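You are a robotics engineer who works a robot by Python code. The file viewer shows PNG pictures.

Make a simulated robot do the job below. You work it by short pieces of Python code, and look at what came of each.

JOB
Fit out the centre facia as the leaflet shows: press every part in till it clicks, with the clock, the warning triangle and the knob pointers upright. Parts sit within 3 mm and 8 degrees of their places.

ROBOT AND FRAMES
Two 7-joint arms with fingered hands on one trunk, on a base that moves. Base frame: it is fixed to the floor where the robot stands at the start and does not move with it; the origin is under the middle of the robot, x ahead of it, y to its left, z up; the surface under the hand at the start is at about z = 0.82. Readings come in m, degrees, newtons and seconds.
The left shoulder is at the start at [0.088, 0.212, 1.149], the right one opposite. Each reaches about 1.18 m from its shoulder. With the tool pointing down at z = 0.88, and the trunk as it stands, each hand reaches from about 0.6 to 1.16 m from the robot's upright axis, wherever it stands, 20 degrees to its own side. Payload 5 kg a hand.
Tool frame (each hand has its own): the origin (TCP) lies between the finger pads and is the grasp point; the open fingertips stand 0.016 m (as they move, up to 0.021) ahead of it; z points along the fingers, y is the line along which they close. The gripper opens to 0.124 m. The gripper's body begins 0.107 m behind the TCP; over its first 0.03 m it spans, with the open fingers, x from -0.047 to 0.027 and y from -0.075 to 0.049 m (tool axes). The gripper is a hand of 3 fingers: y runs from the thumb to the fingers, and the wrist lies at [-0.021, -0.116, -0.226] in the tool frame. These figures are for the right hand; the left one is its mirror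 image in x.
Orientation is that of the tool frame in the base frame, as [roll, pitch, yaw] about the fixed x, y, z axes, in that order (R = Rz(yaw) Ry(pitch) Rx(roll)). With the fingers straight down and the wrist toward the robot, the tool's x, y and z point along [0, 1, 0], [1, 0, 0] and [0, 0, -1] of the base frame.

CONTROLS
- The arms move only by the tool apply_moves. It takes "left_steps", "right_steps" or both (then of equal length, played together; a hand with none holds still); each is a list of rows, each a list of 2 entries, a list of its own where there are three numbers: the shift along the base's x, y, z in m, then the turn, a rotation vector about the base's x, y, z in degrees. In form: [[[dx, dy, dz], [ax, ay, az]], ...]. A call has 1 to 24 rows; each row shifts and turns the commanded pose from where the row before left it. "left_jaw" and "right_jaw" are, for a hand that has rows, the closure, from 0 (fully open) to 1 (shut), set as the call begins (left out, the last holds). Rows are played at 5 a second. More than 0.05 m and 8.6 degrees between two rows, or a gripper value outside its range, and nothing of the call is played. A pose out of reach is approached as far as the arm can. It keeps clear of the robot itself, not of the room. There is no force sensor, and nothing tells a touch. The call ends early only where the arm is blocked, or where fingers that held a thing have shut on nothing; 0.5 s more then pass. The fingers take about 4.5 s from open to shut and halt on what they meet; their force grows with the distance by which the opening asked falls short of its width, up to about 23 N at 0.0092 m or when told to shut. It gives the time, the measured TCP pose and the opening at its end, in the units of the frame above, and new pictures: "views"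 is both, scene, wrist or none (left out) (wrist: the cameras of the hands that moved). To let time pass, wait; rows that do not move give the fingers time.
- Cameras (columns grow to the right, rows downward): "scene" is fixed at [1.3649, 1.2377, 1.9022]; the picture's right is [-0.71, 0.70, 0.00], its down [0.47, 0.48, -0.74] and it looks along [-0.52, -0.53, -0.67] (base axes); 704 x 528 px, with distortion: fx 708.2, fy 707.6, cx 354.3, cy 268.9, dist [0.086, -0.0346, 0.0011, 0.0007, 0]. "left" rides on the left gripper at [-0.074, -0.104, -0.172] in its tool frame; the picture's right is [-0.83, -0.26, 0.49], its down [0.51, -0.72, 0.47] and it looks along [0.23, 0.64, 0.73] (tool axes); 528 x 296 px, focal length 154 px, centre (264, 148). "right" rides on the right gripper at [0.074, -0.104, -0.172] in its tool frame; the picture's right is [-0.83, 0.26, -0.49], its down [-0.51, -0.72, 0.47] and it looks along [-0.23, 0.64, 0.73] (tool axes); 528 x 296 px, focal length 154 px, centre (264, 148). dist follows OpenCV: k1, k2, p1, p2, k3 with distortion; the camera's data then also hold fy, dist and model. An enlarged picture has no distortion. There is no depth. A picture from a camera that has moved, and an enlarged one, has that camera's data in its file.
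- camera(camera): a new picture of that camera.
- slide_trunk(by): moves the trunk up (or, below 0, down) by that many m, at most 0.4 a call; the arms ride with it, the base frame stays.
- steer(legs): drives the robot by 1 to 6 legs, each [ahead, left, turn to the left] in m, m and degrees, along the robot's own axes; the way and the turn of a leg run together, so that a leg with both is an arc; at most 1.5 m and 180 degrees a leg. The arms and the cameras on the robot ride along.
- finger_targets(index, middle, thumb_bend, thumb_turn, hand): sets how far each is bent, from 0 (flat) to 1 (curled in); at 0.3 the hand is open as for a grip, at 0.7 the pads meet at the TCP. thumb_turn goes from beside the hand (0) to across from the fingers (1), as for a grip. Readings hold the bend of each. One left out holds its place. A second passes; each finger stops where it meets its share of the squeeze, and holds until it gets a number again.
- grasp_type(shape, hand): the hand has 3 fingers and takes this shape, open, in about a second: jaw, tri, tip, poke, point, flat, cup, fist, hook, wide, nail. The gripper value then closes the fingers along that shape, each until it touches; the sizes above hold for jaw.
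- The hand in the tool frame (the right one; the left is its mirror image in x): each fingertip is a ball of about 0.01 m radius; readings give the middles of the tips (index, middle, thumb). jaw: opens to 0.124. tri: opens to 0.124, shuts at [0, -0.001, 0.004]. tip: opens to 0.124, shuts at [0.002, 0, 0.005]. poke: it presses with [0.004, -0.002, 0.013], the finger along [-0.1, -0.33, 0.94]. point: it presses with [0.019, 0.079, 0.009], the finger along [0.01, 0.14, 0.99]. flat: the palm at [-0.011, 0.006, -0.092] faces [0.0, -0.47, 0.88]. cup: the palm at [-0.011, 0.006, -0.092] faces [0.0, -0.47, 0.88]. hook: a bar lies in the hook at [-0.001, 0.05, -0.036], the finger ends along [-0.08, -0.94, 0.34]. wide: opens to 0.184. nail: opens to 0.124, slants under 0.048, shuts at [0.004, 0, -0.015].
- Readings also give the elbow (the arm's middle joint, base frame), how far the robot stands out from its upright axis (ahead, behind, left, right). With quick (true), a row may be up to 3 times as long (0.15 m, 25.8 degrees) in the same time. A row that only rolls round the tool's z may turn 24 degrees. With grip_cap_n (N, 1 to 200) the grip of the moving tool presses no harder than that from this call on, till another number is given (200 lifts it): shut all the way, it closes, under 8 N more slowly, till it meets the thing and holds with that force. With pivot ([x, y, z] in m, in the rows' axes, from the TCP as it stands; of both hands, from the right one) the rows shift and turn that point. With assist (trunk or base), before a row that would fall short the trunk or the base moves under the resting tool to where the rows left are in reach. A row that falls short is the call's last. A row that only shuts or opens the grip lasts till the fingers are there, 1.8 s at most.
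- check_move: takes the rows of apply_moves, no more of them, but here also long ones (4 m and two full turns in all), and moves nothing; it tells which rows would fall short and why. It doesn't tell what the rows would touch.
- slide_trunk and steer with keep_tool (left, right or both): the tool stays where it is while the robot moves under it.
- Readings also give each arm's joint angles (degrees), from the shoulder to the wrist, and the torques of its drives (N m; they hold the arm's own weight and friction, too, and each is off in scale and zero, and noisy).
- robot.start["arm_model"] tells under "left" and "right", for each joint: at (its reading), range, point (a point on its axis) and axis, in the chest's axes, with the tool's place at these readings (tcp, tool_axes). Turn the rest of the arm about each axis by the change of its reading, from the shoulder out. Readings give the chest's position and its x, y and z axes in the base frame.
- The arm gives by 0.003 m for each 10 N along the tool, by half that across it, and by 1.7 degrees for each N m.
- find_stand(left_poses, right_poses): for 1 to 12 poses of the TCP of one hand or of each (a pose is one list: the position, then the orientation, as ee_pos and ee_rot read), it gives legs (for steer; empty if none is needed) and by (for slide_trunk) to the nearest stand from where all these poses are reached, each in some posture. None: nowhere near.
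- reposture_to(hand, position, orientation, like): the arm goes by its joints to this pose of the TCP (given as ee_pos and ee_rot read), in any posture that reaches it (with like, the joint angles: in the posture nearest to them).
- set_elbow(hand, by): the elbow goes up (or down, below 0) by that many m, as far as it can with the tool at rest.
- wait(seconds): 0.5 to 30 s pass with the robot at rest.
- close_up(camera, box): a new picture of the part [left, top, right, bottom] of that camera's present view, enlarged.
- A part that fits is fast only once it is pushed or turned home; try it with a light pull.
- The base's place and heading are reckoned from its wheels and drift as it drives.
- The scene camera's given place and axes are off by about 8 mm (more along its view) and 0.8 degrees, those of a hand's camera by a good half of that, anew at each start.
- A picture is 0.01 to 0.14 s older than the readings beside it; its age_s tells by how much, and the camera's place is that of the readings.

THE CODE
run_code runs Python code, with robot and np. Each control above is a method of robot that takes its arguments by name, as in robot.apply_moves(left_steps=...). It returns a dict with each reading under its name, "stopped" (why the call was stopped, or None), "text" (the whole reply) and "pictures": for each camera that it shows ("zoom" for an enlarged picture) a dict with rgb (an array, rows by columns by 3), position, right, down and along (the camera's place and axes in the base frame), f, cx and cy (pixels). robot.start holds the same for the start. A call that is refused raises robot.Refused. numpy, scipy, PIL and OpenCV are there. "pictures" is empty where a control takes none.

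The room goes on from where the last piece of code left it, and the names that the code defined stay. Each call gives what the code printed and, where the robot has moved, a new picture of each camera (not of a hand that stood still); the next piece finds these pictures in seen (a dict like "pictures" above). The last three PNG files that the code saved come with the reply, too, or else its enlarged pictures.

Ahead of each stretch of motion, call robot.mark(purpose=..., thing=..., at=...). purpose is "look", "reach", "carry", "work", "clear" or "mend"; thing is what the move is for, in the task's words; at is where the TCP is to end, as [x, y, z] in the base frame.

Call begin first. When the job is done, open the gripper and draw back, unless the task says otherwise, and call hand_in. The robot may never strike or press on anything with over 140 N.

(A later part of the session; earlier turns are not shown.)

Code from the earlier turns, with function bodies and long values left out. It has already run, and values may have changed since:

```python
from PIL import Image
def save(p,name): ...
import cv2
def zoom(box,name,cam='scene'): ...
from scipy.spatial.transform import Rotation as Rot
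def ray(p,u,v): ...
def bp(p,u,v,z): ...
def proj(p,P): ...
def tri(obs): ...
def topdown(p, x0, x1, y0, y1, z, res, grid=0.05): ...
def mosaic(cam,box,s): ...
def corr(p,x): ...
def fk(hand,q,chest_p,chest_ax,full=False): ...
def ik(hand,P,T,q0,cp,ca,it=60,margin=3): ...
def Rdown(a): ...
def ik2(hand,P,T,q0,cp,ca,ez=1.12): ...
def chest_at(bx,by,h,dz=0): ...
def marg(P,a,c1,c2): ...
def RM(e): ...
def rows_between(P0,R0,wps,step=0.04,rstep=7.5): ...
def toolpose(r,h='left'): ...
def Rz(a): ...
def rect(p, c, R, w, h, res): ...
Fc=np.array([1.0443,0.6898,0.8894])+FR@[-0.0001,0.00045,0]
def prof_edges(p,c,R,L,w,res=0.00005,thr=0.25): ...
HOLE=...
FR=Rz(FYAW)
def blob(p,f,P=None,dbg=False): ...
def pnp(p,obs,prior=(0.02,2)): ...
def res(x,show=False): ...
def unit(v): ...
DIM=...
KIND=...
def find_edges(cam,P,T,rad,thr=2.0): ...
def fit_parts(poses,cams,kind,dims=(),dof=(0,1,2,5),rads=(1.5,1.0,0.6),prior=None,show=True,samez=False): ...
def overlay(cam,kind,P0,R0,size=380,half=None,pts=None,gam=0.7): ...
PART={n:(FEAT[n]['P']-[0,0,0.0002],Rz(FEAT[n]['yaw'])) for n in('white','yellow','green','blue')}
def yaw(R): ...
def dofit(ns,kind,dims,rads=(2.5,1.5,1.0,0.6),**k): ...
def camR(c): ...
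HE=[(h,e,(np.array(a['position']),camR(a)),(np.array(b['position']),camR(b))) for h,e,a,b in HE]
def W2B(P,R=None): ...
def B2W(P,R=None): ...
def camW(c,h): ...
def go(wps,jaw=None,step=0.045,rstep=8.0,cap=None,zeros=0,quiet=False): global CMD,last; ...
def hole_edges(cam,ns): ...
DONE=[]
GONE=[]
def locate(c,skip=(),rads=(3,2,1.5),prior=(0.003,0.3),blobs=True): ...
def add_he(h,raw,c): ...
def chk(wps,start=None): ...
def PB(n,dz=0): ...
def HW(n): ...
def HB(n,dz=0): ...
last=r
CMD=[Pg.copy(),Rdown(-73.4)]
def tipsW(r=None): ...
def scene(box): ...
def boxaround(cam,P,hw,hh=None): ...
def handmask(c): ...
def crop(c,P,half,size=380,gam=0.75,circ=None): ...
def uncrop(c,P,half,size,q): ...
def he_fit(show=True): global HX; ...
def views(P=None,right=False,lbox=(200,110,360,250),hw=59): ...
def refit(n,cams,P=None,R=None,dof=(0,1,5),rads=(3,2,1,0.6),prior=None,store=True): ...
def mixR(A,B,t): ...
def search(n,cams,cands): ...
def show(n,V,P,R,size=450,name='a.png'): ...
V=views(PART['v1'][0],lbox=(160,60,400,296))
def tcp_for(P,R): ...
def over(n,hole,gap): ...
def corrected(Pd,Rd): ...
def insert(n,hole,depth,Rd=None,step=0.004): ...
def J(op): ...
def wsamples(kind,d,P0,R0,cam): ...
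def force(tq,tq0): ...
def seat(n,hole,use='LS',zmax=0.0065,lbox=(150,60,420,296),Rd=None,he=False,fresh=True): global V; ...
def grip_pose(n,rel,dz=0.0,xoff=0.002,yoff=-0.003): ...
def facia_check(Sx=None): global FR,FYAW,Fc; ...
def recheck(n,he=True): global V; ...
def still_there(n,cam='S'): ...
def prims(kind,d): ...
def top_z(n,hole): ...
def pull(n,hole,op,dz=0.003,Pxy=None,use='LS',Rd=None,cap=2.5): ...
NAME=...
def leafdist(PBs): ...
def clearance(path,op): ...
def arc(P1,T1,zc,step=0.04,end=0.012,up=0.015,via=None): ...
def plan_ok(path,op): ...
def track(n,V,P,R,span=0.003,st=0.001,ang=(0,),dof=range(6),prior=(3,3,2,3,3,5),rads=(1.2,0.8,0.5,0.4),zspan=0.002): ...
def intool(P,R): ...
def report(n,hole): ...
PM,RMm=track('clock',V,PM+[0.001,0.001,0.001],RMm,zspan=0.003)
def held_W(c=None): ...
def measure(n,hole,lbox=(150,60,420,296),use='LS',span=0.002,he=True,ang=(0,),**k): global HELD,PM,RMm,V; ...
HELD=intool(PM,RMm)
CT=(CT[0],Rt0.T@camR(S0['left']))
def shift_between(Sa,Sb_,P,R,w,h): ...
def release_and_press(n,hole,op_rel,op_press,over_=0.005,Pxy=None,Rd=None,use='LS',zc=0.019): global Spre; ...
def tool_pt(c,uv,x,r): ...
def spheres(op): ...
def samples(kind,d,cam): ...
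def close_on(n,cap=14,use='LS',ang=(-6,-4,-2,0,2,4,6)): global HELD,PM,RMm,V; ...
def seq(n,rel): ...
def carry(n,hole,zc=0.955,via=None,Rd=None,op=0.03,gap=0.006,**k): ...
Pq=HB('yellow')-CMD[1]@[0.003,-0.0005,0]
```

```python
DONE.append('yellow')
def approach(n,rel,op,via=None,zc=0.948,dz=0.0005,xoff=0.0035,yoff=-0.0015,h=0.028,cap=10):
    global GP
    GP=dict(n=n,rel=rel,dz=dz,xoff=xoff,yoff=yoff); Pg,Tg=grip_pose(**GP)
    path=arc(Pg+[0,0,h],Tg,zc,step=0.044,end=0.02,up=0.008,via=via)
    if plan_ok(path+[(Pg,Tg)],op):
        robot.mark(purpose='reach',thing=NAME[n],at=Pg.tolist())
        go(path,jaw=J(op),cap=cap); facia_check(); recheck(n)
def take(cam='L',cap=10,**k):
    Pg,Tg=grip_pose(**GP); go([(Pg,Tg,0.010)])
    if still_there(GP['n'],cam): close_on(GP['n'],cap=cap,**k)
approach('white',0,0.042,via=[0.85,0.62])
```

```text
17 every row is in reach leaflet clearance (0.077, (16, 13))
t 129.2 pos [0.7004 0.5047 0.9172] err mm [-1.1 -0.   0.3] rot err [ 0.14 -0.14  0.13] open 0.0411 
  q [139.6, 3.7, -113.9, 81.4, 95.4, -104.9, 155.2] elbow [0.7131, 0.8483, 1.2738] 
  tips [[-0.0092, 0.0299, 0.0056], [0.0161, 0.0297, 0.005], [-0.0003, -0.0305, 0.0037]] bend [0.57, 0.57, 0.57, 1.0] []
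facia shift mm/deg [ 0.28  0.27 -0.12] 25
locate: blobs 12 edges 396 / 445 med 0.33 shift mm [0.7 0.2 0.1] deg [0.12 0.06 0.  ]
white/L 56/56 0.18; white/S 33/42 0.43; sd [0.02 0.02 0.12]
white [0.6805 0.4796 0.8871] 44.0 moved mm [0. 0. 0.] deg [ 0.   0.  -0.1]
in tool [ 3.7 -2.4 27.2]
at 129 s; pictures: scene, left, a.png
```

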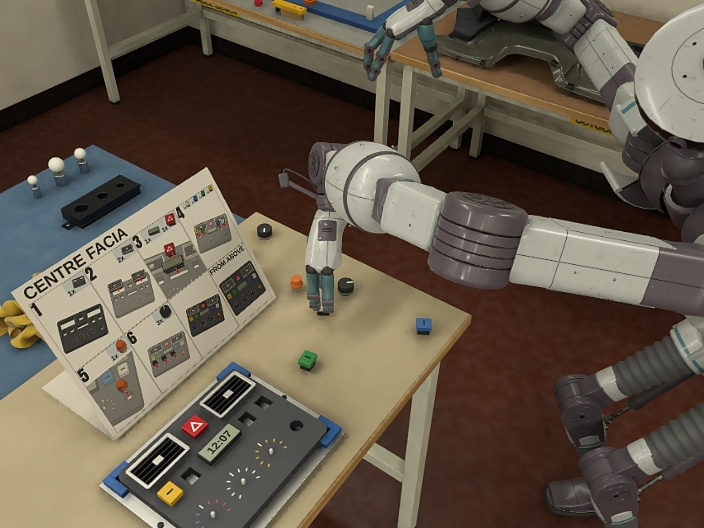

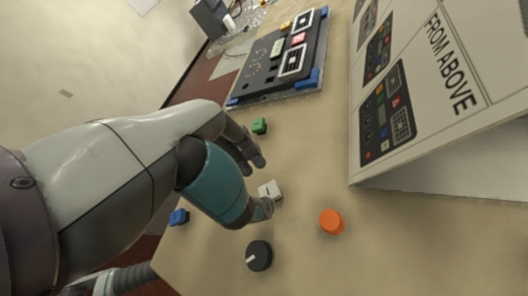

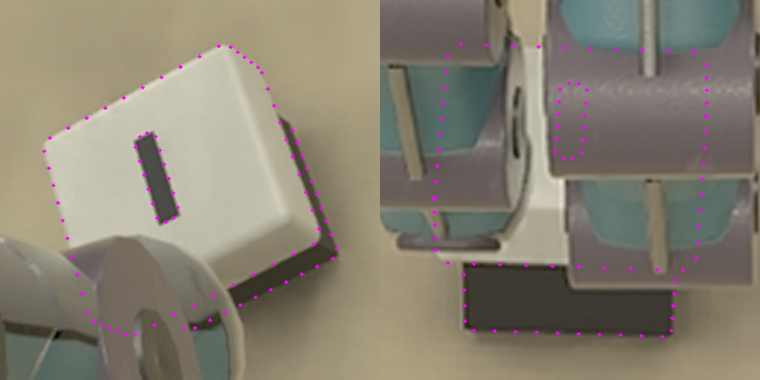

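```python
def close_on(n,cap=14,use='LS',ang=(-6,-4,-2,0,2,4,6)):
    global HELD,V,PM,RMm
    go([],jaw=1.0,cap=cap,zeros=1)
    if n not in GONE: GONE.append(n)
    V=views(PART[n][0],lbox=(150,60,420,296)); V['L']=locate(V['L'],skip=(n,),rads=(5,3,2,1.5))
    kw=dict(zspan=0.001) if len(use)>1 else dict(zspan=0,prior=(3,3,0.15,0.7,0.7,5))
    PM,RMm=track(n,{k:V[k] for k in use},PART[n][0]+[0,0,0.0002],PART[n][1],span=0.005,ang=ang,**kw); show(n,V,PM,RMm,size=380); HELD=intool(PM,RMm)
take(use='L')
```

```text
t 130.2 pos [0.7024 0.5057 0.8892] err mm [1.  1.1 0.4] rot err [ 0.07 -0.07  0.13] open 0.0411 
  q [138.2, 3.3, -115.5, 81.4, 94.8, -103.0, 155.9] elbow [0.7114, 0.8414, 1.2578] 
  tips [[-0.0092, 0.0299, 0.0056], [0.0161, 0.0297, 0.005], [-0.0003, -0.0305, 0.0037]] bend [0.57, 0.57, 0.57, 1.0] []
locate: blobs 5 edges 266 / 300 med 0.38 shift mm [ 1.2 -0.4 -0.4] deg [0.01 0.12 0.04]
still there? 48 0.03
t 131.9 pos [0.7009 0.5061 0.888 ] err mm [-0.5  1.5 -0.8] rot err [ 0.07 -0.07  0.13] open 0.0231 
  q [138.2, 3.3, -115.5, 81.4, 94.7, -102.9, 156.0] elbow [0.7114, 0.8414, 1.2578] 
  tips [[-0.008, 0.0182, 0.0054], [0.016, 0.0196, 0.0039], [0.0, -0.0236, 0.0033]] bend [0.64, 0.64, 0.61, 1.0] []
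locate: blobs 5 edges 263 / 297 med 0.36 shift mm [ 1.2 -0.5 -0. ] deg [-0.02  0.1   0.04]
white/L 26/26 0.06; sd [0.05 0.1  0.14 0.23 0.23 0.19]
white at [0.6809 0.4802 0.8873] yaw 44.4 tilt(u,v) [ 0.3 -0.5] vs guess mm [0.4 0.7 0.1] in tool [ 2.9 -1.5 -1.5]
at 132 s; pictures: scene, left, a.png
```

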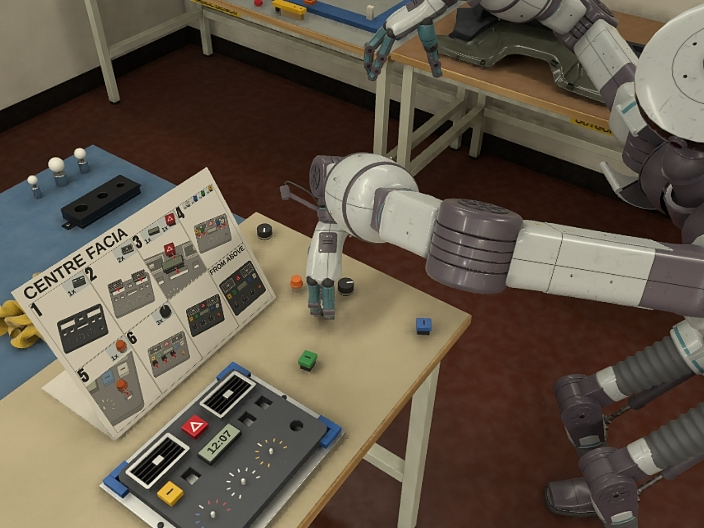

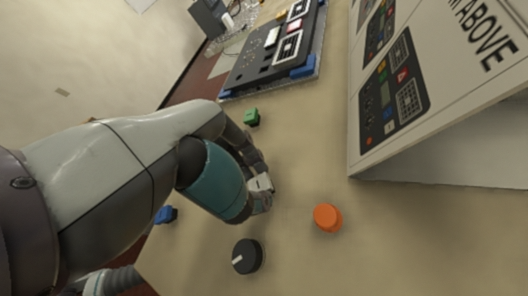

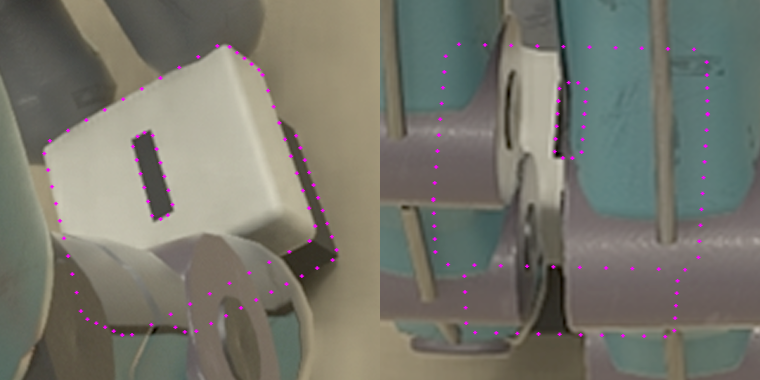

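```python
carry('white','white',zc=0.95,gap=0.007)
```

```text
12 every row is in reach leaflet clearance (0.084, (0, 13))
t 134.8 pos [0.9379 0.6175 0.9195] err mm [-0.2  1.3 -0.8] rot err [-0.24 -0.02 -0.39] open 0.0225 
  q [143.9, 29.0, -121.6, 90.9, 72.3, -80.5, 112.9] elbow [0.8004, 1.0406, 1.2853] 
  tips [[-0.008, 0.0182, 0.0054], [0.0154, 0.0182, 0.0048], [0.0, -0.0236, 0.0033]] bend [0.64, 0.64, 0.61, 1.0] []
locate: blobs 0 edges 296 / 312 med 0.27 shift mm [ 0.9 -1.7 -1.2] deg [ 0.06 -0.03  0.4 ]
white/L 23/24 0.15; white/S 69/75 0.26; sd [0.04 0.02 0.03 0.11 0.2  0.12]
white at [0.9232 0.5905 0.918 ] yaw 10.6 tilt(u,v) [1.1 0.1] vs guess mm [-0.1 -0.3  0.4] in tool [ 2.6 -1.6 -1.9]
plug end vs hole (u,v,z) mm [-0.4   0.46  3.87] yaw err 0.18
at 135 s; pictures: scene, left, a.png
```

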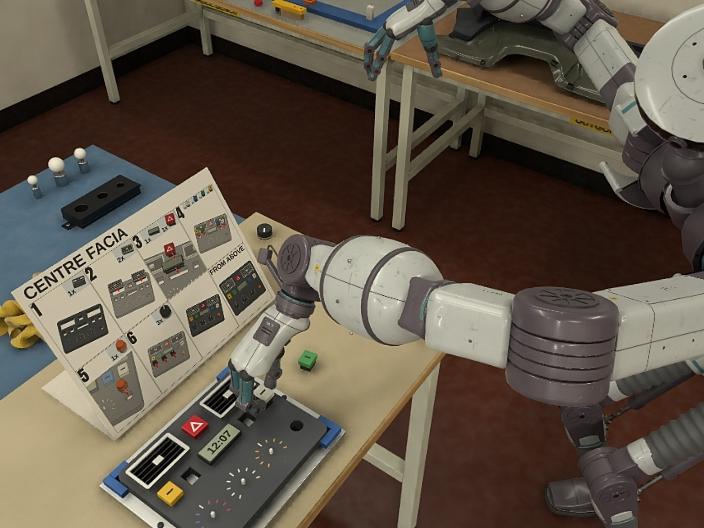

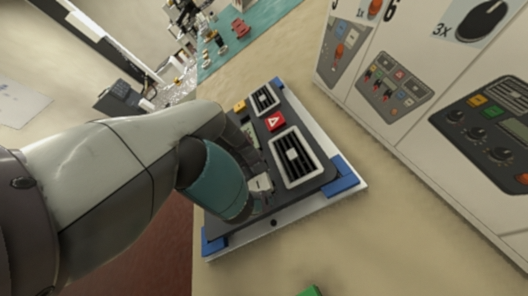

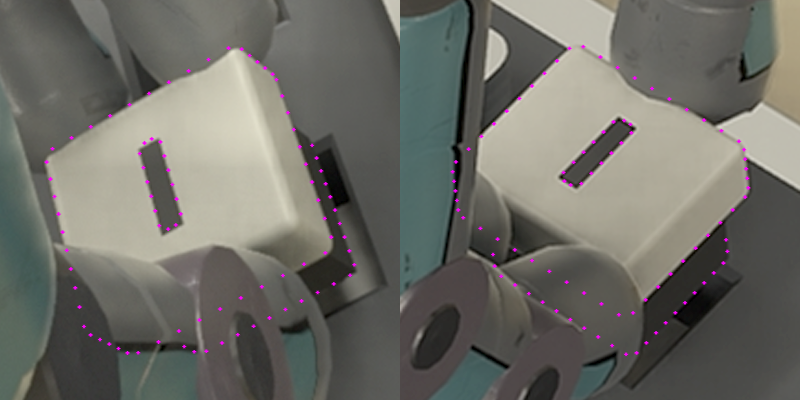

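```python
def seated_ok(n,hole):
    tip=FR.T@(PM-RMm[:,2]*DIM[KIND[n]]['H']*1e-3-HW(hole))*1e3; return tip[2]<-2.5 and np.hypot(*tip[:2])<1.2
def flush(n): return PART[n][0][2]-B2W([1,0.6,top_z(n,n if n in HOLE else 's2')])[2]<0.0005
n='white'
insert(n,n,0.009,step=0.003); measure(n,n)
if seated_ok(n,n) and release_and_press(n,n,0.033,0.001,Pxy=HB(n)-CMD[1]@[0.003,-0.001,0],zc=0.018) and flush(n):
    pull(n,n,0.038,dz=0.0035,Pxy=HB(n)-CMD[1]@[0.003,-0.001,0])
    shift_between(Spre,V['S'],HW(n)+FR@[0,0.002,0.0114],FR,0.008,0.006)
```

```text
t 136.2 pos [0.938  0.6154 0.9067] err mm [-0.1 -0.3 -0.8] rot err [-0.02 -0.02  0.1 ] open 0.0225 
  q [143.0, 28.4, -122.0, 91.0, 70.9, -80.8, 114.1] elbow [0.7999, 1.0315, 1.2802] 
  tips [[-0.008, 0.0182, 0.0054], [0.0154, 0.0182, 0.0048], [0.0, -0.0236, 0.0033]] bend [0.64, 0.64, 0.61, 1.0] []
locate: blobs 0 edges 293 / 317 med 0.29 shift mm [-0.5  1.   0.7] deg [-0.06 -0.24 -0.05]
white/L 12/14 0.05; white/S 48/51 0.17; sd [0.04 0.02 0.04 0.25 0.29 0.13]
white at [0.9225 0.5898 0.9069] yaw 10.4 tilt(u,v) [-0.3  0.4] vs guess mm [-0.   0.1  0.1] in tool [ 2.7 -1.7 -1.9]
plug end vs hole (u,v,z) mm [-0.64 -0.27 -7.21] yaw err -0.05
locate: blobs 0 edges 293 / 334 med 0.38 shift mm [ 0.7  0.2 -0.8] deg [-0.22  0.02 -0.08]
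white/L 31/31 0.17; white/S 56/56 0.08; sd [0.04 0.02 0.03 0.19 0.25 0.1 ]
white seat (u,v,z) mm [-0.2   0.2   0.89] yaw err -0.1 tilt [-0.1  0.2]
t 140.9 pos [0.9362 0.6151 0.915 ] err mm [-1.4 -0.9  4.9] rot err [-0.33  0.03  0.1 ] open 0.0 
  q [143.3, 28.4, -121.9, 91.0, 71.3, -80.8, 113.9] elbow [0.8021, 1.037, 1.2854] 
  tips [[-0.0082, 0.0053, 0.005], [0.0144, 0.0034, 0.0034], [0.0012, -0.0069, 0.0035]] bend [0.7, 0.71, 0.7, 1.0] []
locate: blobs 0 edges 298 / 337 med 0.3 shift mm [-0.7  0.3  0.1] deg [-0.08 -0.15 -0.08]
white/L 10/10 0.10; white/S 21/29 0.21; sd [0.06 0.04 0.05 0.49 0.42 0.15]
white seat (u,v,z) mm [-0.26  0.17 -0.25] yaw err 0.2 tilt [-0.8  0.4]
t 144.0 pos [0.9365 0.6149 0.9043] err mm [-1.1 -1.1 -0.8] rot err [-0.02 -0.02  0.  ] open 0.0357 
  q [142.4, 28.5, -121.8, 91.0, 70.4, -80.9, 114.3] elbow [0.8044, 1.0322, 1.2775] 
  tips [[-0.0091, 0.0286, 0.0048], [0.0166, 0.0276, 0.0046], [0.0, -0.0291, 0.0042]] bend [0.58, 0.58, 0.59, 1.0] []
t 145.2 pos [0.9373 0.6154 0.9048] err mm [-0.3 -0.6 -0.3] rot err [-0.04  0.08  0.  ] open 0.0207 
  q [142.5, 28.5, -121.8, 91.0, 70.5, -80.9, 114.3] elbow [0.8049, 1.0311, 1.2787] 
  tips [[-0.0079, 0.021, 0.005], [0.0167, 0.0195, 0.0045], [0.0003, -0.0223, 0.0039]] bend [0.63, 0.63, 0.63, 1.0] []
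t 145.9 pos [0.9373 0.6173 0.9063] err mm [-0.3  1.3 -1.8] rot err [-0.04  0.08  0.  ] open 0.0209 
  q [142.6, 28.6, -121.7, 91.0, 70.6, -81.0, 114.1] elbow [0.8049, 1.0311, 1.2787] 
  tips [[-0.0079, 0.021, 0.005], [0.0158, 0.0199, 0.0061], [0.0003, -0.0223, 0.0039]] bend [0.63, 0.63, 0.63, 1.0] []
locate: blobs 0 edges 292 / 322 med 0.29 shift mm [-0.6 -0.7 -1.3] deg [-0.07 -0.17 -0.09]
white/L 18/20 0.14; white/S 50/55 0.21; sd [0.04 0.02 0.04 0.24 0.27 0.13]
white seat (u,v,z) mm [-0.15  0.14 -0.45] yaw err 0.1 tilt [0.3 0.1]
patch moved: dz -1.19 mm, across -0.08, match 0.99
at 146 s; pictures: scene, left, a.png
```

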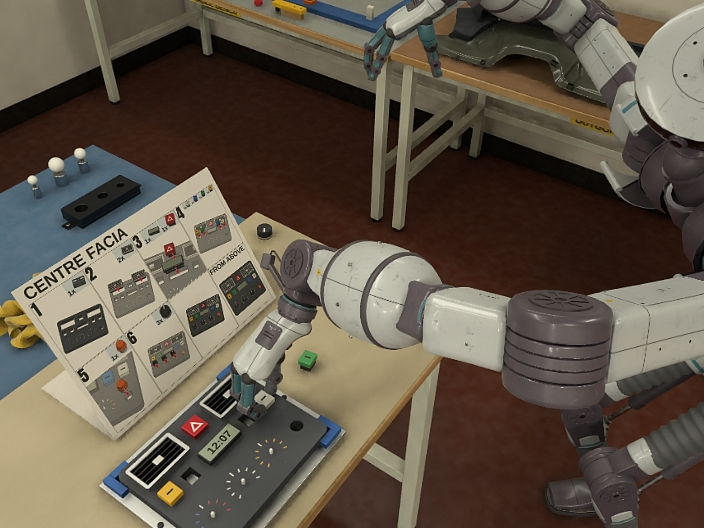

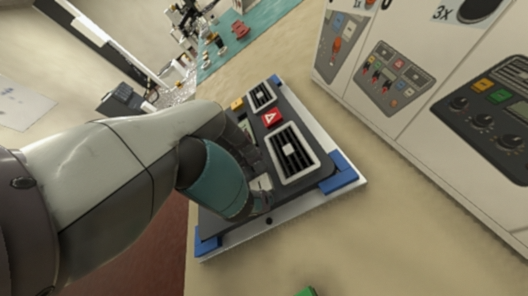

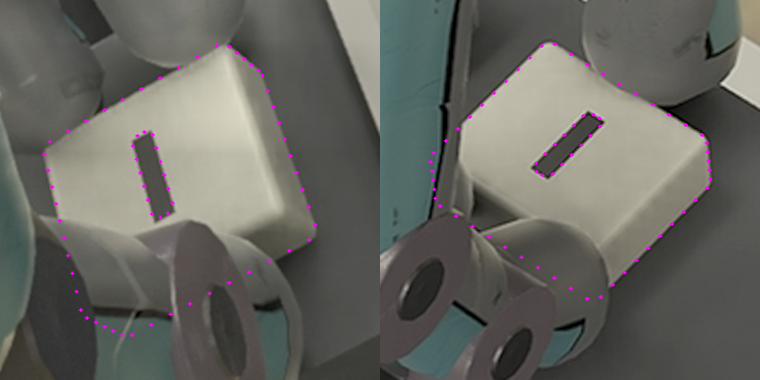

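```python
DONE.append('white')
approach('green',-90,0.046,zc=0.935,dz=0.001,xoff=0.0037)
```

```text
9 every row is in reach leaflet clearance (0.131, (8, 13))
t 148.0 pos [0.8159 0.5875 0.916 ] err mm [ 0.7 -1.2 -1.2] rot err [-0.15 -0.16  0.05] open 0.0444 
  q [143.8, 20.7, -118.9, 96.4, 79.5, -91.9, 132.1] elbow [0.7793, 0.9748, 1.2963] 
  tips [[-0.0091, 0.0321, 0.0048], [0.0167, 0.0313, 0.005], [0.0001, -0.0333, 0.0039]] bend [0.56, 0.56, 0.56, 1.0] []
facia shift mm/deg [ 0.28  0.27 -0.12] 25
locate: blobs 19 edges 400 / 432 med 0.26 shift mm [-1.6  0.5  0.3] deg [-0.06 -0.21 -0.01]
green/L 57/57 0.15; green/S 67/75 0.13; sd [0.01 0.01 0.08]
green [0.7977 0.5645 0.887 ] 110.3 moved mm [0. 0. 0.] deg [0.  0.  0.2]
in tool [ 4.2 -1.3 26.3]
at 148 s; pictures: scene, left, a.png
```

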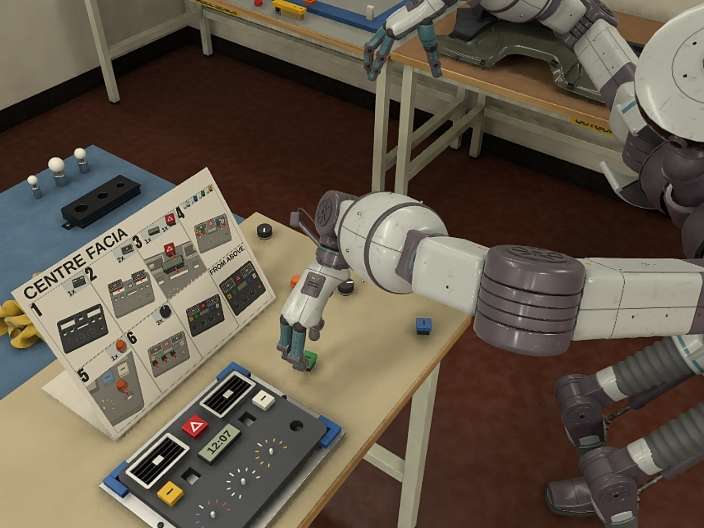

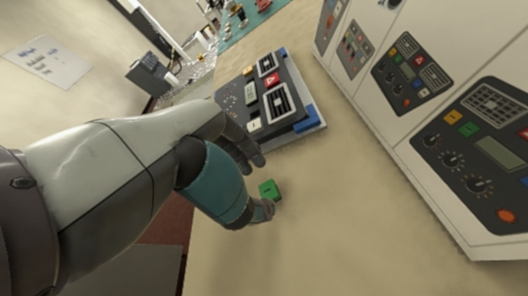

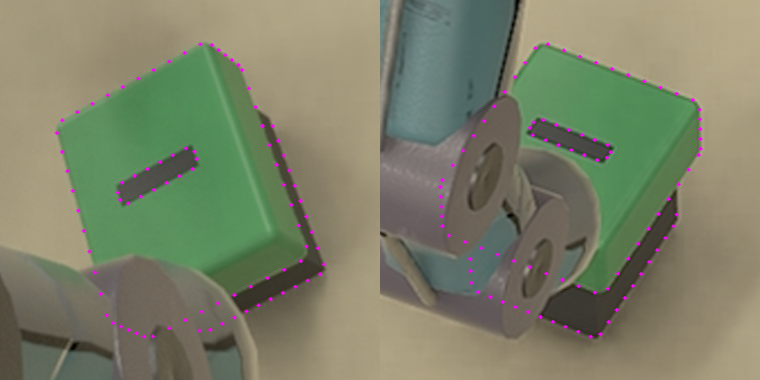

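```python
GP['xoff']=0.0042; GP['dz']=0.0015
take()
```

```text
t 149.1 pos [0.8147 0.5872 0.8885] err mm [-0.7 -1.1 -1.1] rot err [-0.19 -0.07 -0.06] open 0.0444 
  q [141.6, 20.5, -119.3, 96.1, 77.7, -91.1, 133.2] elbow [0.7822, 0.9685, 1.2807] 
  tips [[-0.0091, 0.0321, 0.0048], [0.0167, 0.0313, 0.005], [0.0001, -0.0333, 0.0039]] bend [0.56, 0.56, 0.56, 1.0] []
locate: blobs 18 edges 278 / 310 med 0.31 shift mm [1.3 0.3 0.4] deg [0.08 0.04 0.04]
still there? 55 0.34
t 150.4 pos [0.8145 0.5872 0.8885] err mm [-0.9 -1.1 -1.1] rot err [-0.19 -0.07 -0.06] open 0.0286 
  q [141.5, 20.5, -119.3, 96.1, 77.7, -91.1, 133.3] elbow [0.7822, 0.9685, 1.2807] 
  tips [[-0.0085, 0.0242, 0.0038], [0.0162, 0.0216, 0.0041], [0.0004, -0.0223, 0.0033]] bend [0.62, 0.62, 0.61, 1.0] []
locate: blobs 18 edges 280 / 310 med 0.3 shift mm [1.1 0.3 0.8] deg [0.05 0.05 0.03]
green/L 20/25 0.19; green/S 46/48 0.25; sd [0.05 0.04 0.05 0.14 0.24 0.14]
green at [0.7989 0.5649 0.8874] yaw 113.8 tilt(u,v) [0.8 1.1] vs guess mm [1.2 0.4 0.2] in tool [ 4.3 -0.3 -1. ]
at 150 s; pictures: scene, left, a.png
```

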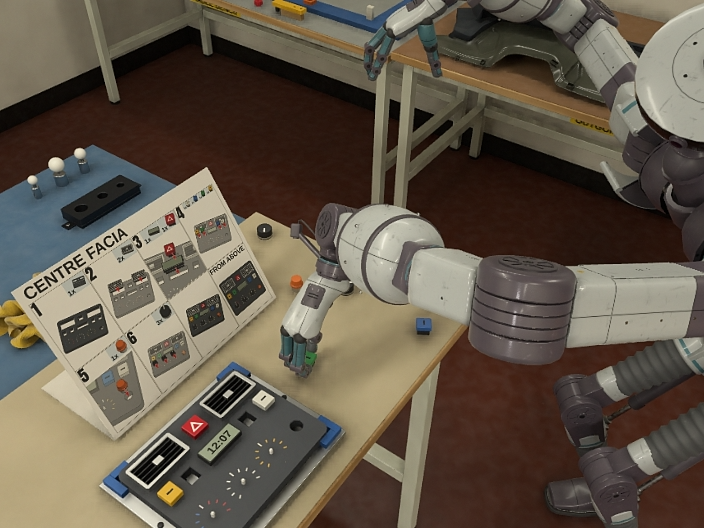

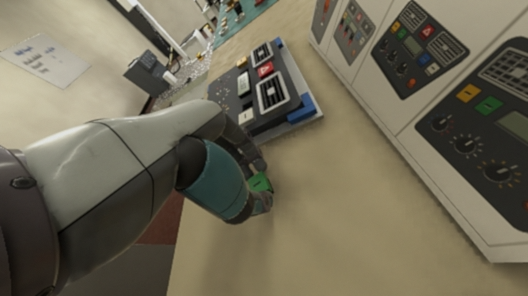

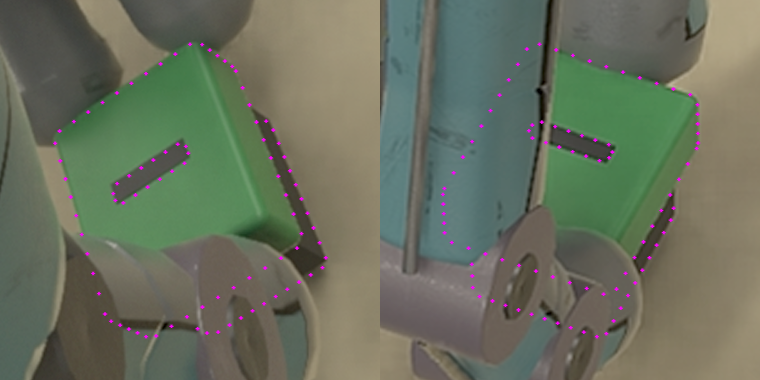

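```python
def carry2(n,hole,zc=0.952,via=None,Rd=None,op=0.03,gap=0.007,frac=0.5):
    global REST
    P1,T1=tcp_for(over(n,hole,gap),FR if Rd is None else Rd); path=arc(P1,T1,zc,step=0.044,via=via)
    if plan_ok(path,op):
        robot.mark(purpose='carry',thing=NAME[n],at=(P1-[0,0,0.011]).tolist())
        k=int(len(path)*frac); go(path[:k]); REST=path[k:]; measure(n,hole,ang=(-4,-2,0,2,4))
def carry_rest(n,hole,Rd=None,gap=0.007):
    P1,T1=tcp_for(over(n,hole,gap),FR if Rd is None else Rd); dP=P1-REST[-1][0]; dR=T1@REST[-1][1].T; m=len(REST)
    go([(P+dP*min(1,(i+1)/(m-2)),mixR(np.eye(3),dR,min(1,(i+1)/(m-2)))@T) for i,(P,T) in enumerate(REST)],step=0.049,rstep=8.5)
carry2('green','green')
```

```text
18 every row is in reach leaflet clearance (0.119, (17, 4))
t 152.8 pos [0.9594 0.6194 0.9509] err mm [-0.1 -0.8 -1.1] rot err [ 0.01 -0.07  0.09] open 0.0262 
  q [145.6, 39.2, -119.9, 94.5, 69.5, -57.3, 72.1] elbow [0.8116, 1.1262, 1.2887] 
  tips [[-0.0081, 0.0231, 0.0049], [0.0162, 0.0216, 0.0041], [0.0004, -0.0223, 0.0033]] bend [0.61, 0.62, 0.62, 1.0] []
locate: blobs 7 edges 141 / 165 med 0.38 shift mm [ 2.4  0.8 -0.6] deg [0.19 0.1  0.04]
green/L 6/8 0.24; green/S 68/73 0.15; sd [0.03 0.03 0.04 0.17 0.15 0.13]
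green at [0.9489 0.5947 0.9491] yaw 61.1 tilt(u,v) [-1.  -1.3] vs guess mm [-0.3 -0.7 -1.3] in tool [ 3.6 -0.2  0.3]
plug end vs hole (u,v,z) mm [-149.27    0.53   34.94] yaw err 50.67
at 153 s; pictures: scene, left, a.png
```

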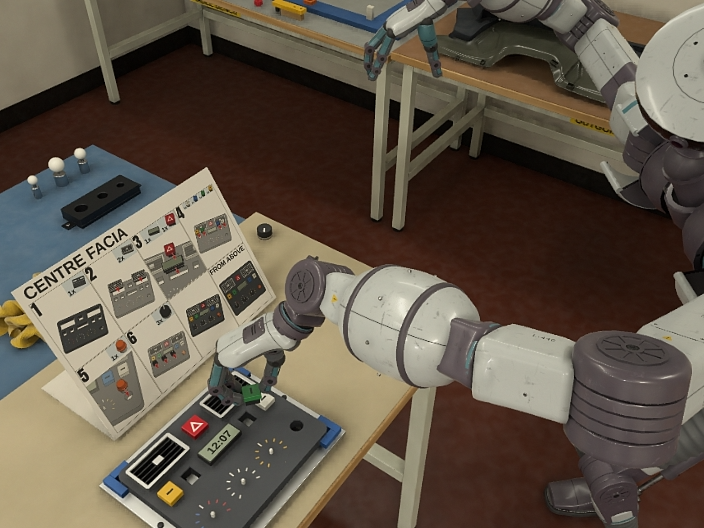

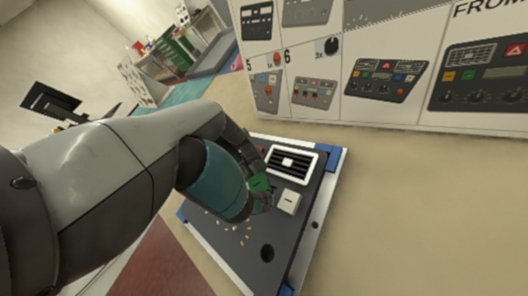

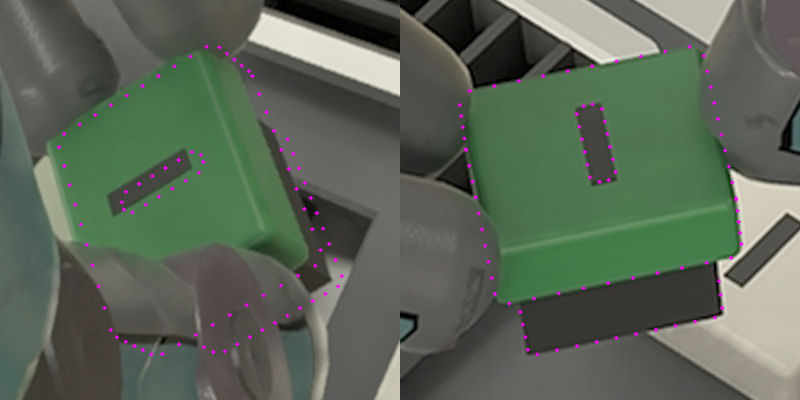

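```python
def handmask(c):
    k=c['f']/153.8; T=lambda p:np.round((np.array(p,float)-[264,148])*k+[c['cx'],c['cy']]).astype(np.int32); I=lambda p:tuple(map(int,p))
    m=np.zeros(c['rgb'].shape[:2],np.uint8)
    cv2.fillPoly(m,[T([(0,146),(20,148),(60,122),(130,114),(200,97),(215,100),(226,112),(226,130),(215,143),(178,192),(150,228),(60,290),(50,296),(0,296)])],1)
    Qc=CT[1]@Rot.from_rotvec(np.radians(HX['left'][3:])).as_matrix(); pc=CT[0]+CT[1]@HX['left'][:3]*1e-3
    ct=dict(position=pc,right=Qc[:,0],down=Qc[:,1],along=Qc[:,2],f=c['f'],cx=c['cx'],cy=c['cy'])
    def cap(A,B,r0,r1):
        for t in np.linspace(0,1,12):
            X=np.array(A)*(1-t)+np.array(B)*t; cv2.circle(m,I(proj(ct,X)),int((r0*(1-t)+r1*t)*c['f']/((X-pc)@Qc[:,2])),1,-1)
    tp=np.array(last['left_fingertips'])
    for t,x in zip(tp[:2],(-0.011,0.021)):
        D=np.array([t[0],t[1]+0.016,-0.013]);Pp=np.array([x,t[1]*0.45+0.047,-0.05])
        cap(t+[0,0.001,-0.001],D,0.0095,0.011); cap(D,Pp,0.016,0.016); cap(Pp,[x,0.035,-0.1],0.016,0.016)
    t=tp[2]; IP=np.array([0,t[1]*0.72-0.019,-0.027]); MP=np.array([0,t[1]*0.45-0.033,-0.062])
    cap(t+[0,-0.001,-0.001],IP,0.011,0.0115); cap(IP+[-0.006,0,0],IP+[0.006,0,0],0.0125,0.0125); cap(IP,MP,0.012,0.013); cap(MP,[0,-0.04,-0.11],0.02,0.021)
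    c['mask']=m>0; c['thr']=0.9; return c
_fe=find_edges
def find_edges(cam,P,T,rad,thr=2.0): return _fe(cam,P,T,rad,cam.get('thr',thr))
def search(n,cams,cands):
    best=None; P00,R00=cands[0]; cache={}
    for c in cams.values():
        if 'grad' not in c:
            g=cv2.GaussianBlur(c['rgb'].astype(np.float32),(0,0),2.5); c['grad']=(cv2.Sobel(g,cv2.CV_32F,1,0),cv2.Sobel(g,cv2.CV_32F,0,1))
    for P,R in cands:
        sc=0
        for cn,c in cams.items():
            key=(cn,R.tobytes())
            if key not in cache: Pp,T,Vv,ID=wsamples(KIND[n],DIM[KIND[n]],P,R,c); cache[key]=(Pp[Vv]-P,T[Vv])
            Pp,T=cache[key];Pp=Pp+P
            uv=proj(c,Pp); t=unit(proj(c,Pp+T*1e-4)-uv); h,w=c['rgb'].shape[:2]; i=np.clip(uv[:,1].round().astype(int),0,h-1);j=np.clip(uv[:,0].round().astype(int),0,w-1)
            e=np.sqrt(np.linalg.norm(c['grad'][0][i,j]*-t[:,1:2]+c['grad'][1][i,j]*t[:,0:1],axis=1))
            if 'mask' in c: e=e[~c['mask'][i,j]]
            sc+=np.log(e.sum()/(len(e)+3)+1e-6)
        if best is None or sc>best[0]: best=(sc,P,R)
    return best[1:]
handmask(V['L']); V['L']=locate(V['L'],skip=('green',),rads=(3,2,1.5))
PM,RMm=track('green',V,PM+[0,0.0005,0.001],RMm,span=0.002,st=0.0005); HELD=intool(PM,RMm); show('green',V,PM,RMm,size=400)
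c=dict(V['L']); c['rgb']=np.where(c['mask'][...,None],c['rgb']//2+np.array([60,0,0],np.uint8),c['rgb']); Image.fromarray(crop(c,PM,0.07,500)).save('b.png')
```

```text
locate: blobs 4 edges 141 / 164 med 0.36 shift mm [ 0.5 -0.1  0.3] deg [0.02 0.13 0.  ]
green/L 42/44 0.14; green/S 64/71 0.18; sd [0.02 0.02 0.02 0.11 0.12 0.09]
green at [0.9496 0.5957 0.9505] yaw 61.2 tilt(u,v) [-0.8 -0.9] vs guess mm [0.7 0.4 0.5] in tool [ 4.7 -0.2 -1.1]
at 153 s; pictures: a.png, b.png
```

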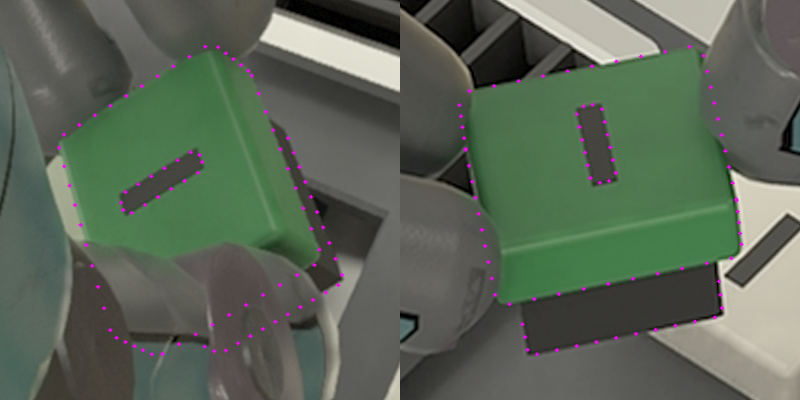

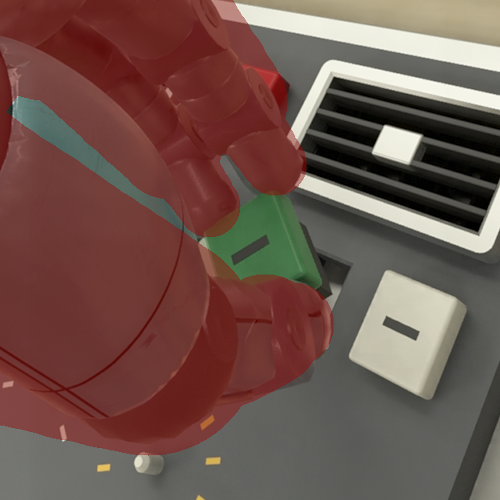

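```python
HE.pop(); he_fit(False)
carry_rest('green','green')
H0_=HELD
measure('green','green',use='L',span=0.0,zspan=0,prior=(0.3,0.3,0.15,0.5,0.5,1))
```

```text
t 154.9 pos [1.1016 0.6516 0.9187] err mm [-0.2 -0.2 -1.7] rot err [0.03 0.24 0.07] open 0.0262 
  q [126.7, 40.3, -99.1, 57.3, 117.0, -53.7, -33.8] elbow [0.8326, 1.1148, 1.1722] 
  tips [[-0.0081, 0.0231, 0.0049], [0.0162, 0.0216, 0.0041], [0.0004, -0.0223, 0.0033]] bend [0.62, 0.62, 0.62, 1.0] []
locate: blobs 27 edges 272 / 304 med 0.35 shift mm [-0.7 -0.9  0. ] deg [ 0.05  0.01 -0.05]
green/L 42/42 0.15; sd [0.06 0.08 0.13 0.23 0.12 0.15]
green at [1.0935 0.6217 0.9193] yaw 9.9 tilt(u,v) [0.3 0.5] vs guess mm [-0.1 -0.2 -0. ] in tool [ 4.6 -0.1 -1.1]
plug end vs hole (u,v,z) mm [-2.73  0.2   5.14] yaw err -0.54
at 155 s; pictures: scene, left, a.png
```

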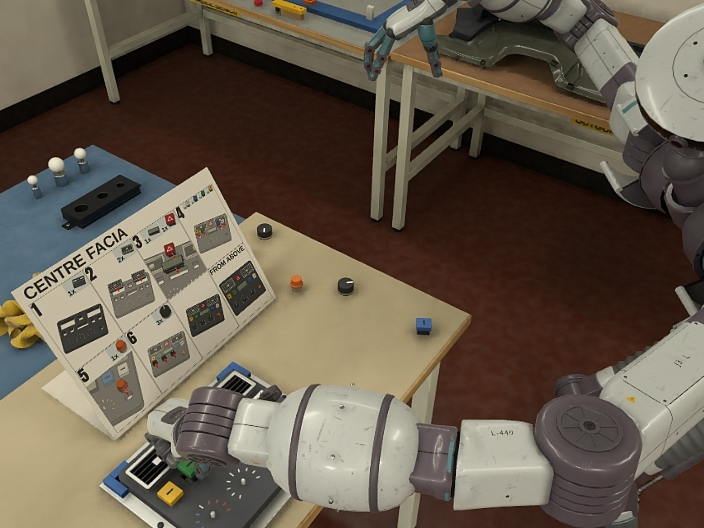

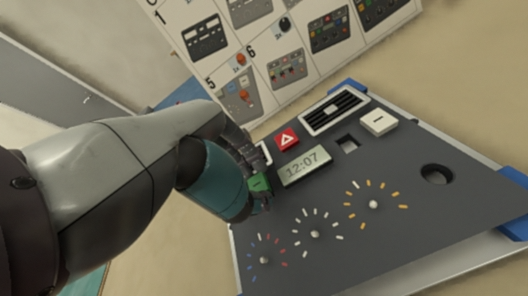

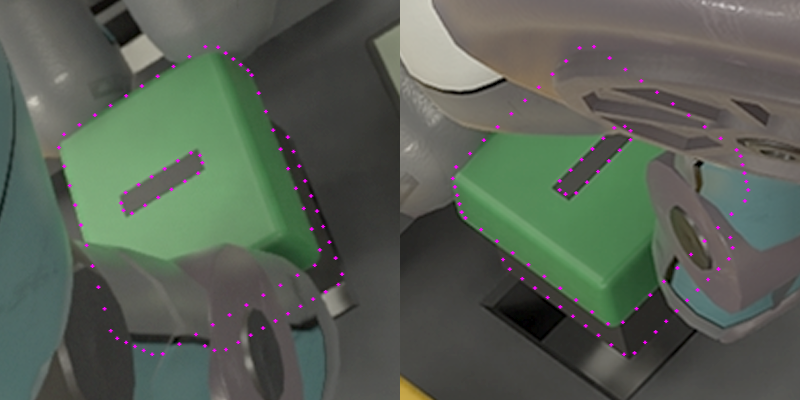

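```python
n='green'
insert(n,n,0.0048,step=0.003); measure(n,n,span=0.001,zspan=0.001)
```

```text
t 156.0 pos [1.1039 0.6515 0.9103] err mm [-0.5 -0.4 -0.2] rot err [-0.22  0.11 -0.17] open 0.0262 
  q [126.2, 40.1, -99.2, 57.1, 116.2, -53.1, -33.4] elbow [0.8323, 1.1156, 1.1674] 
  tips [[-0.0081, 0.0231, 0.0049], [0.0159, 0.0225, 0.0044], [0.0004, -0.0223, 0.0033]] bend [0.62, 0.62, 0.62, 1.0] []
locate: blobs 27 edges 265 / 309 med 0.39 shift mm [-0.6  0.9  0.3] deg [ 0.01 -0.01  0.04]
green/L 33/33 0.18; green/S 42/46 0.23; sd [0.03 0.04 0.04 0.22 0.28 0.11]
green at [1.0966 0.6216 0.9102] yaw 10.5 tilt(u,v) [0.5 0.4] vs guess mm [ 0.1 -0.3 -0.6] in tool [ 4.7  0.2 -0.5]
plug end vs hole (u,v,z) mm [ 0.24 -0.46 -3.99] yaw err 0.05
at 156 s; pictures: scene, left, a.png
```

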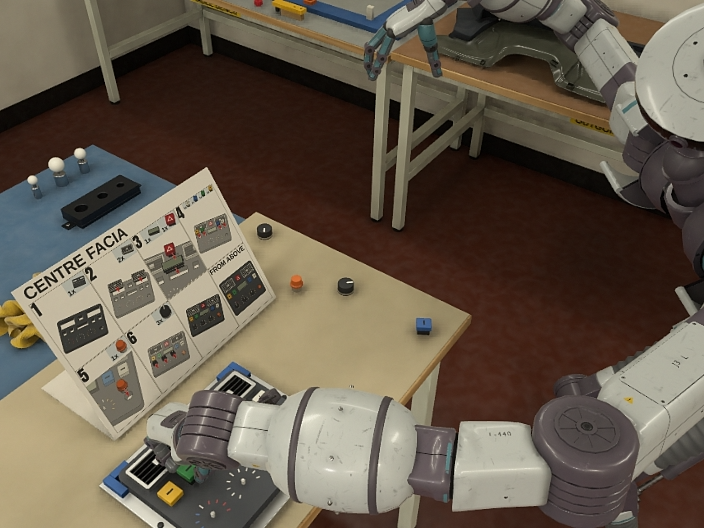

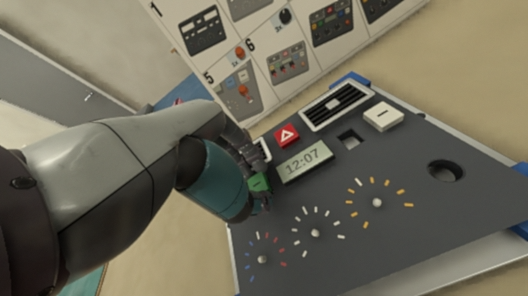

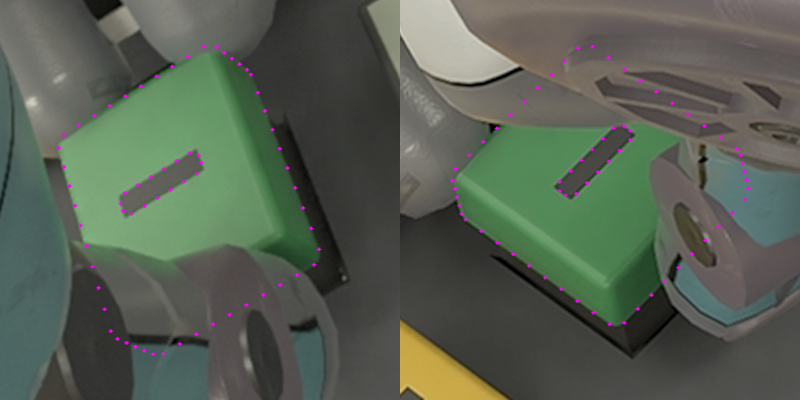

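```python
ok=release_and_press(n,n,0.034,0.001,Pxy=HB(n)-CMD[1]@[0.002,-0.001,0],zc=0.018); Spre_green=Spre
```

```text
locate: blobs 27 edges 270 / 311 med 0.35 shift mm [-2.2  0.1  0.2] deg [ 0.01 -0.03  0.11]
green/L 29/50 0.58; green/S 48/52 0.29; sd [0.03 0.04 0.04 0.26 0.26 0.11]
green seat (u,v,z) mm [-0.06 -0.26  0.93] yaw err 0.8 tilt [-0.5  0.6]
t 160.9 pos [1.105  0.6527 0.9148] err mm [0.3 1.4 5.2] rot err [-0.12  0.12 -0.07] open 0.0002 
  q [126.8, 39.9, -100.2, 56.8, 117.1, -53.0, -33.6] elbow [0.8319, 1.1118, 1.171] 
  tips [[-0.0079, 0.0053, 0.005], [0.0157, 0.003, 0.0032], [0.0013, -0.0088, 0.0028]] bend [0.71, 0.72, 0.71, 1.0] []
locate: blobs 27 edges 274 / 308 med 0.35 shift mm [-0.9  1.4  0.8] deg [ 0.04 -0.11  0.05]
green/L 8/14 0.21; green/S 31/33 0.14; sd [0.04 0.06 0.07 0.44 0.41 0.16]
green seat (u,v,z) mm [-0.21 -0.24 -0.25] yaw err -0.0 tilt [-0.7  0.5]
at 161 s; pictures: scene, left, a.png
```

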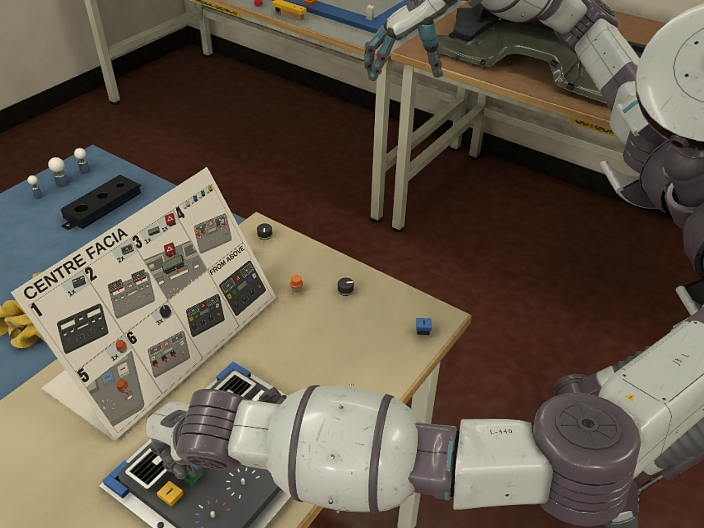

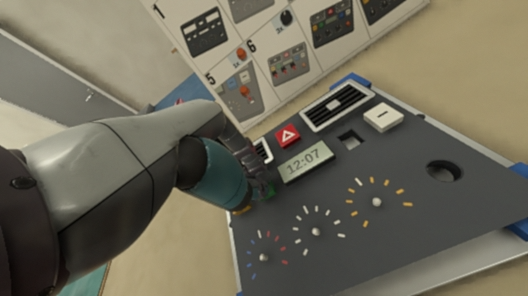

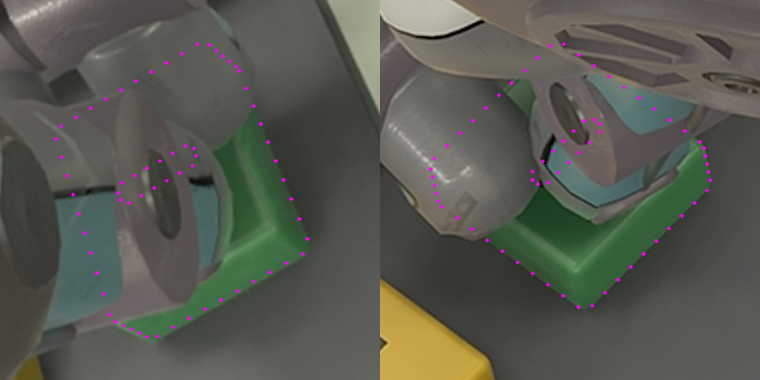

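```python
DONE.append('green')
PART['green']=(HW('green')+FR@[-0.0001,0.0001,0.0114-0.0003],FR)
robot.mark(purpose='reach',thing='blue switch',at=PB('blue').tolist())
go([(CMD[0]+[0,0,0.010],CMD[1],0.012)],quiet=True)
approach('blue',-90,0.046,zc=0.945,dz=0.001,xoff=0.0042)
Vb=V; seat('green','green',use='S'); shift_between(Spre_green,V['S'],HW('green')+FR@[0.006,0.002,0.0114],FR,0.006,0.006); V=Vb; show('blue',V,*PART['blue'],size=380)
```

```text
18 every row is in reach leaflet clearance (0.115, (0, 4))
t 165.3 pos [0.5844 0.6746 0.9161] err mm [-1.3  0.6 -1. ] rot err [ 0.    0.14 -0.24] open 0.0449 
  q [144.3, 33.6, -112.6, 137.4, 56.5, -75.4, 104.1] elbow [0.8072, 1.0757, 1.2903] 
  tips [[-0.0076, 0.0325, 0.0046], [0.015, 0.0318, 0.0049], [-0.0004, -0.0326, 0.0032]] bend [0.56, 0.55, 0.55, 1.0] []
facia shift mm/deg [ 0.43 -0.16 -0.22] 25
locate: blobs 2 edges 228 / 231 med 0.15 shift mm [0.8 0.1 0.4] deg [-0.06  0.25 -0.04]
blue/L 67/67 0.12; blue/S 79/81 0.17; sd [0.01 0.01 0.08]
blue [0.5715 0.6553 0.8871] 43.3 moved mm [-0.  0.  0.] deg [0.  0.  0.1]
in tool [ 4.3 -0.2 27.3]
green/S 65/65 0.09; sd [0.14 0.3  0.5  0.28 0.3  0.14]
green seat (u,v,z) mm [-0.14 -0.01 -0.62] yaw err 0.0 tilt [0.3 0.4]
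patch moved: dz -1.22 mm, across 0.05, match 0.98
at 165 s; pictures: scene, left, a.png
```

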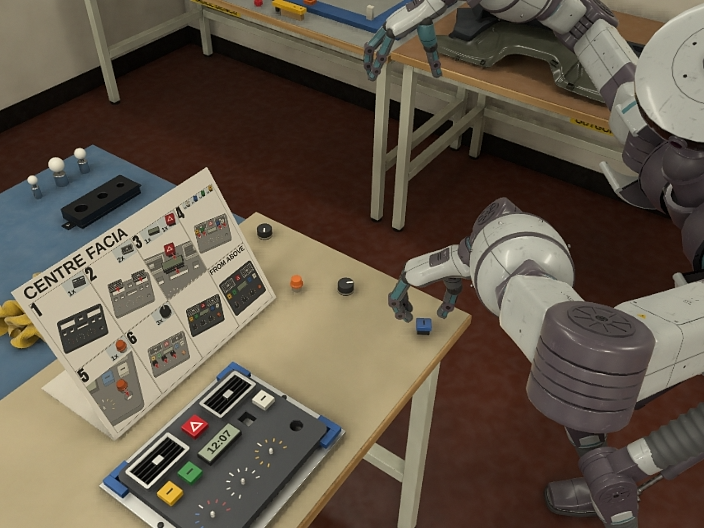

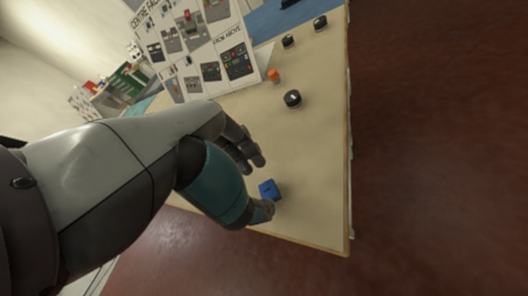

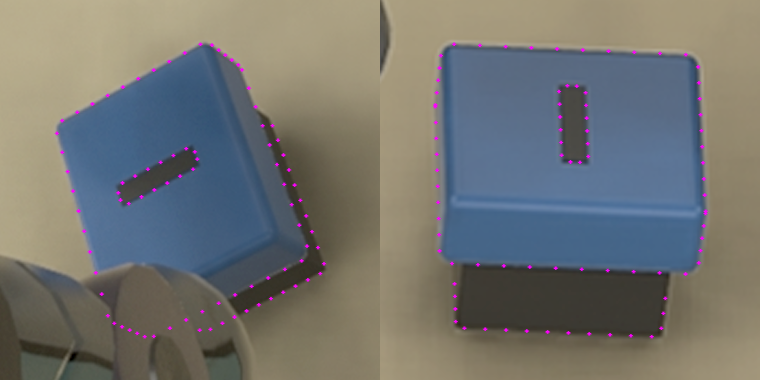

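```python
PART['green']=(HW('green')+FR@[-0.0001,0.0002,0.0114-0.0003],FR)
GP['dz']=0.0015
take()
```

```text
t 166.3 pos [0.5859 0.6735 0.8875] err mm [ 0.3 -0.4 -2. ] rot err [-0.14  0.29 -0.24] open 0.0449 
  q [141.7, 32.9, -114.6, 137.1, 52.4, -75.2, 105.7] elbow [0.8099, 1.0697, 1.2684] 
  tips [[-0.0076, 0.0325, 0.0046], [0.015, 0.0318, 0.0049], [-0.0004, -0.0326, 0.0032]] bend [0.56, 0.55, 0.55, 1.0] []
locate: blobs 1 edges 148 / 152 med 0.15 shift mm [ 0.9 -0.   1.1] deg [-0.02 -0.1  -0.05]
still there? 66 0.26
t 167.8 pos [0.586  0.6736 0.8879] err mm [ 0.4 -0.3 -1.6] rot err [ 0.    0.14 -0.24] open 0.0251 
  q [141.7, 32.9, -114.6, 137.1, 52.5, -75.2, 105.7] elbow [0.811, 1.0661, 1.2712] 
  tips [[-0.0095, 0.0217, 0.0052], [0.015, 0.0203, 0.0047], [-0.001, -0.025, 0.0024]] bend [0.63, 0.63, 0.61, 1.0] []
locate: blobs 1 edges 151 / 151 med 0.16 shift mm [ 0.9 -0.2  0.3] deg [-0.04 -0.1  -0.03]
blue/L 46/46 0.17; blue/S 67/71 0.19; sd [0.02 0.02 0.02 0.1  0.11 0.09]
blue at [0.5709 0.6556 0.8874] yaw 45.7 tilt(u,v) [-0.5 -0.5] vs guess mm [-0.5  0.2  0.1] in tool [ 4.8 -1.9 -1. ]
at 168 s; pictures: scene, left, a.png
```

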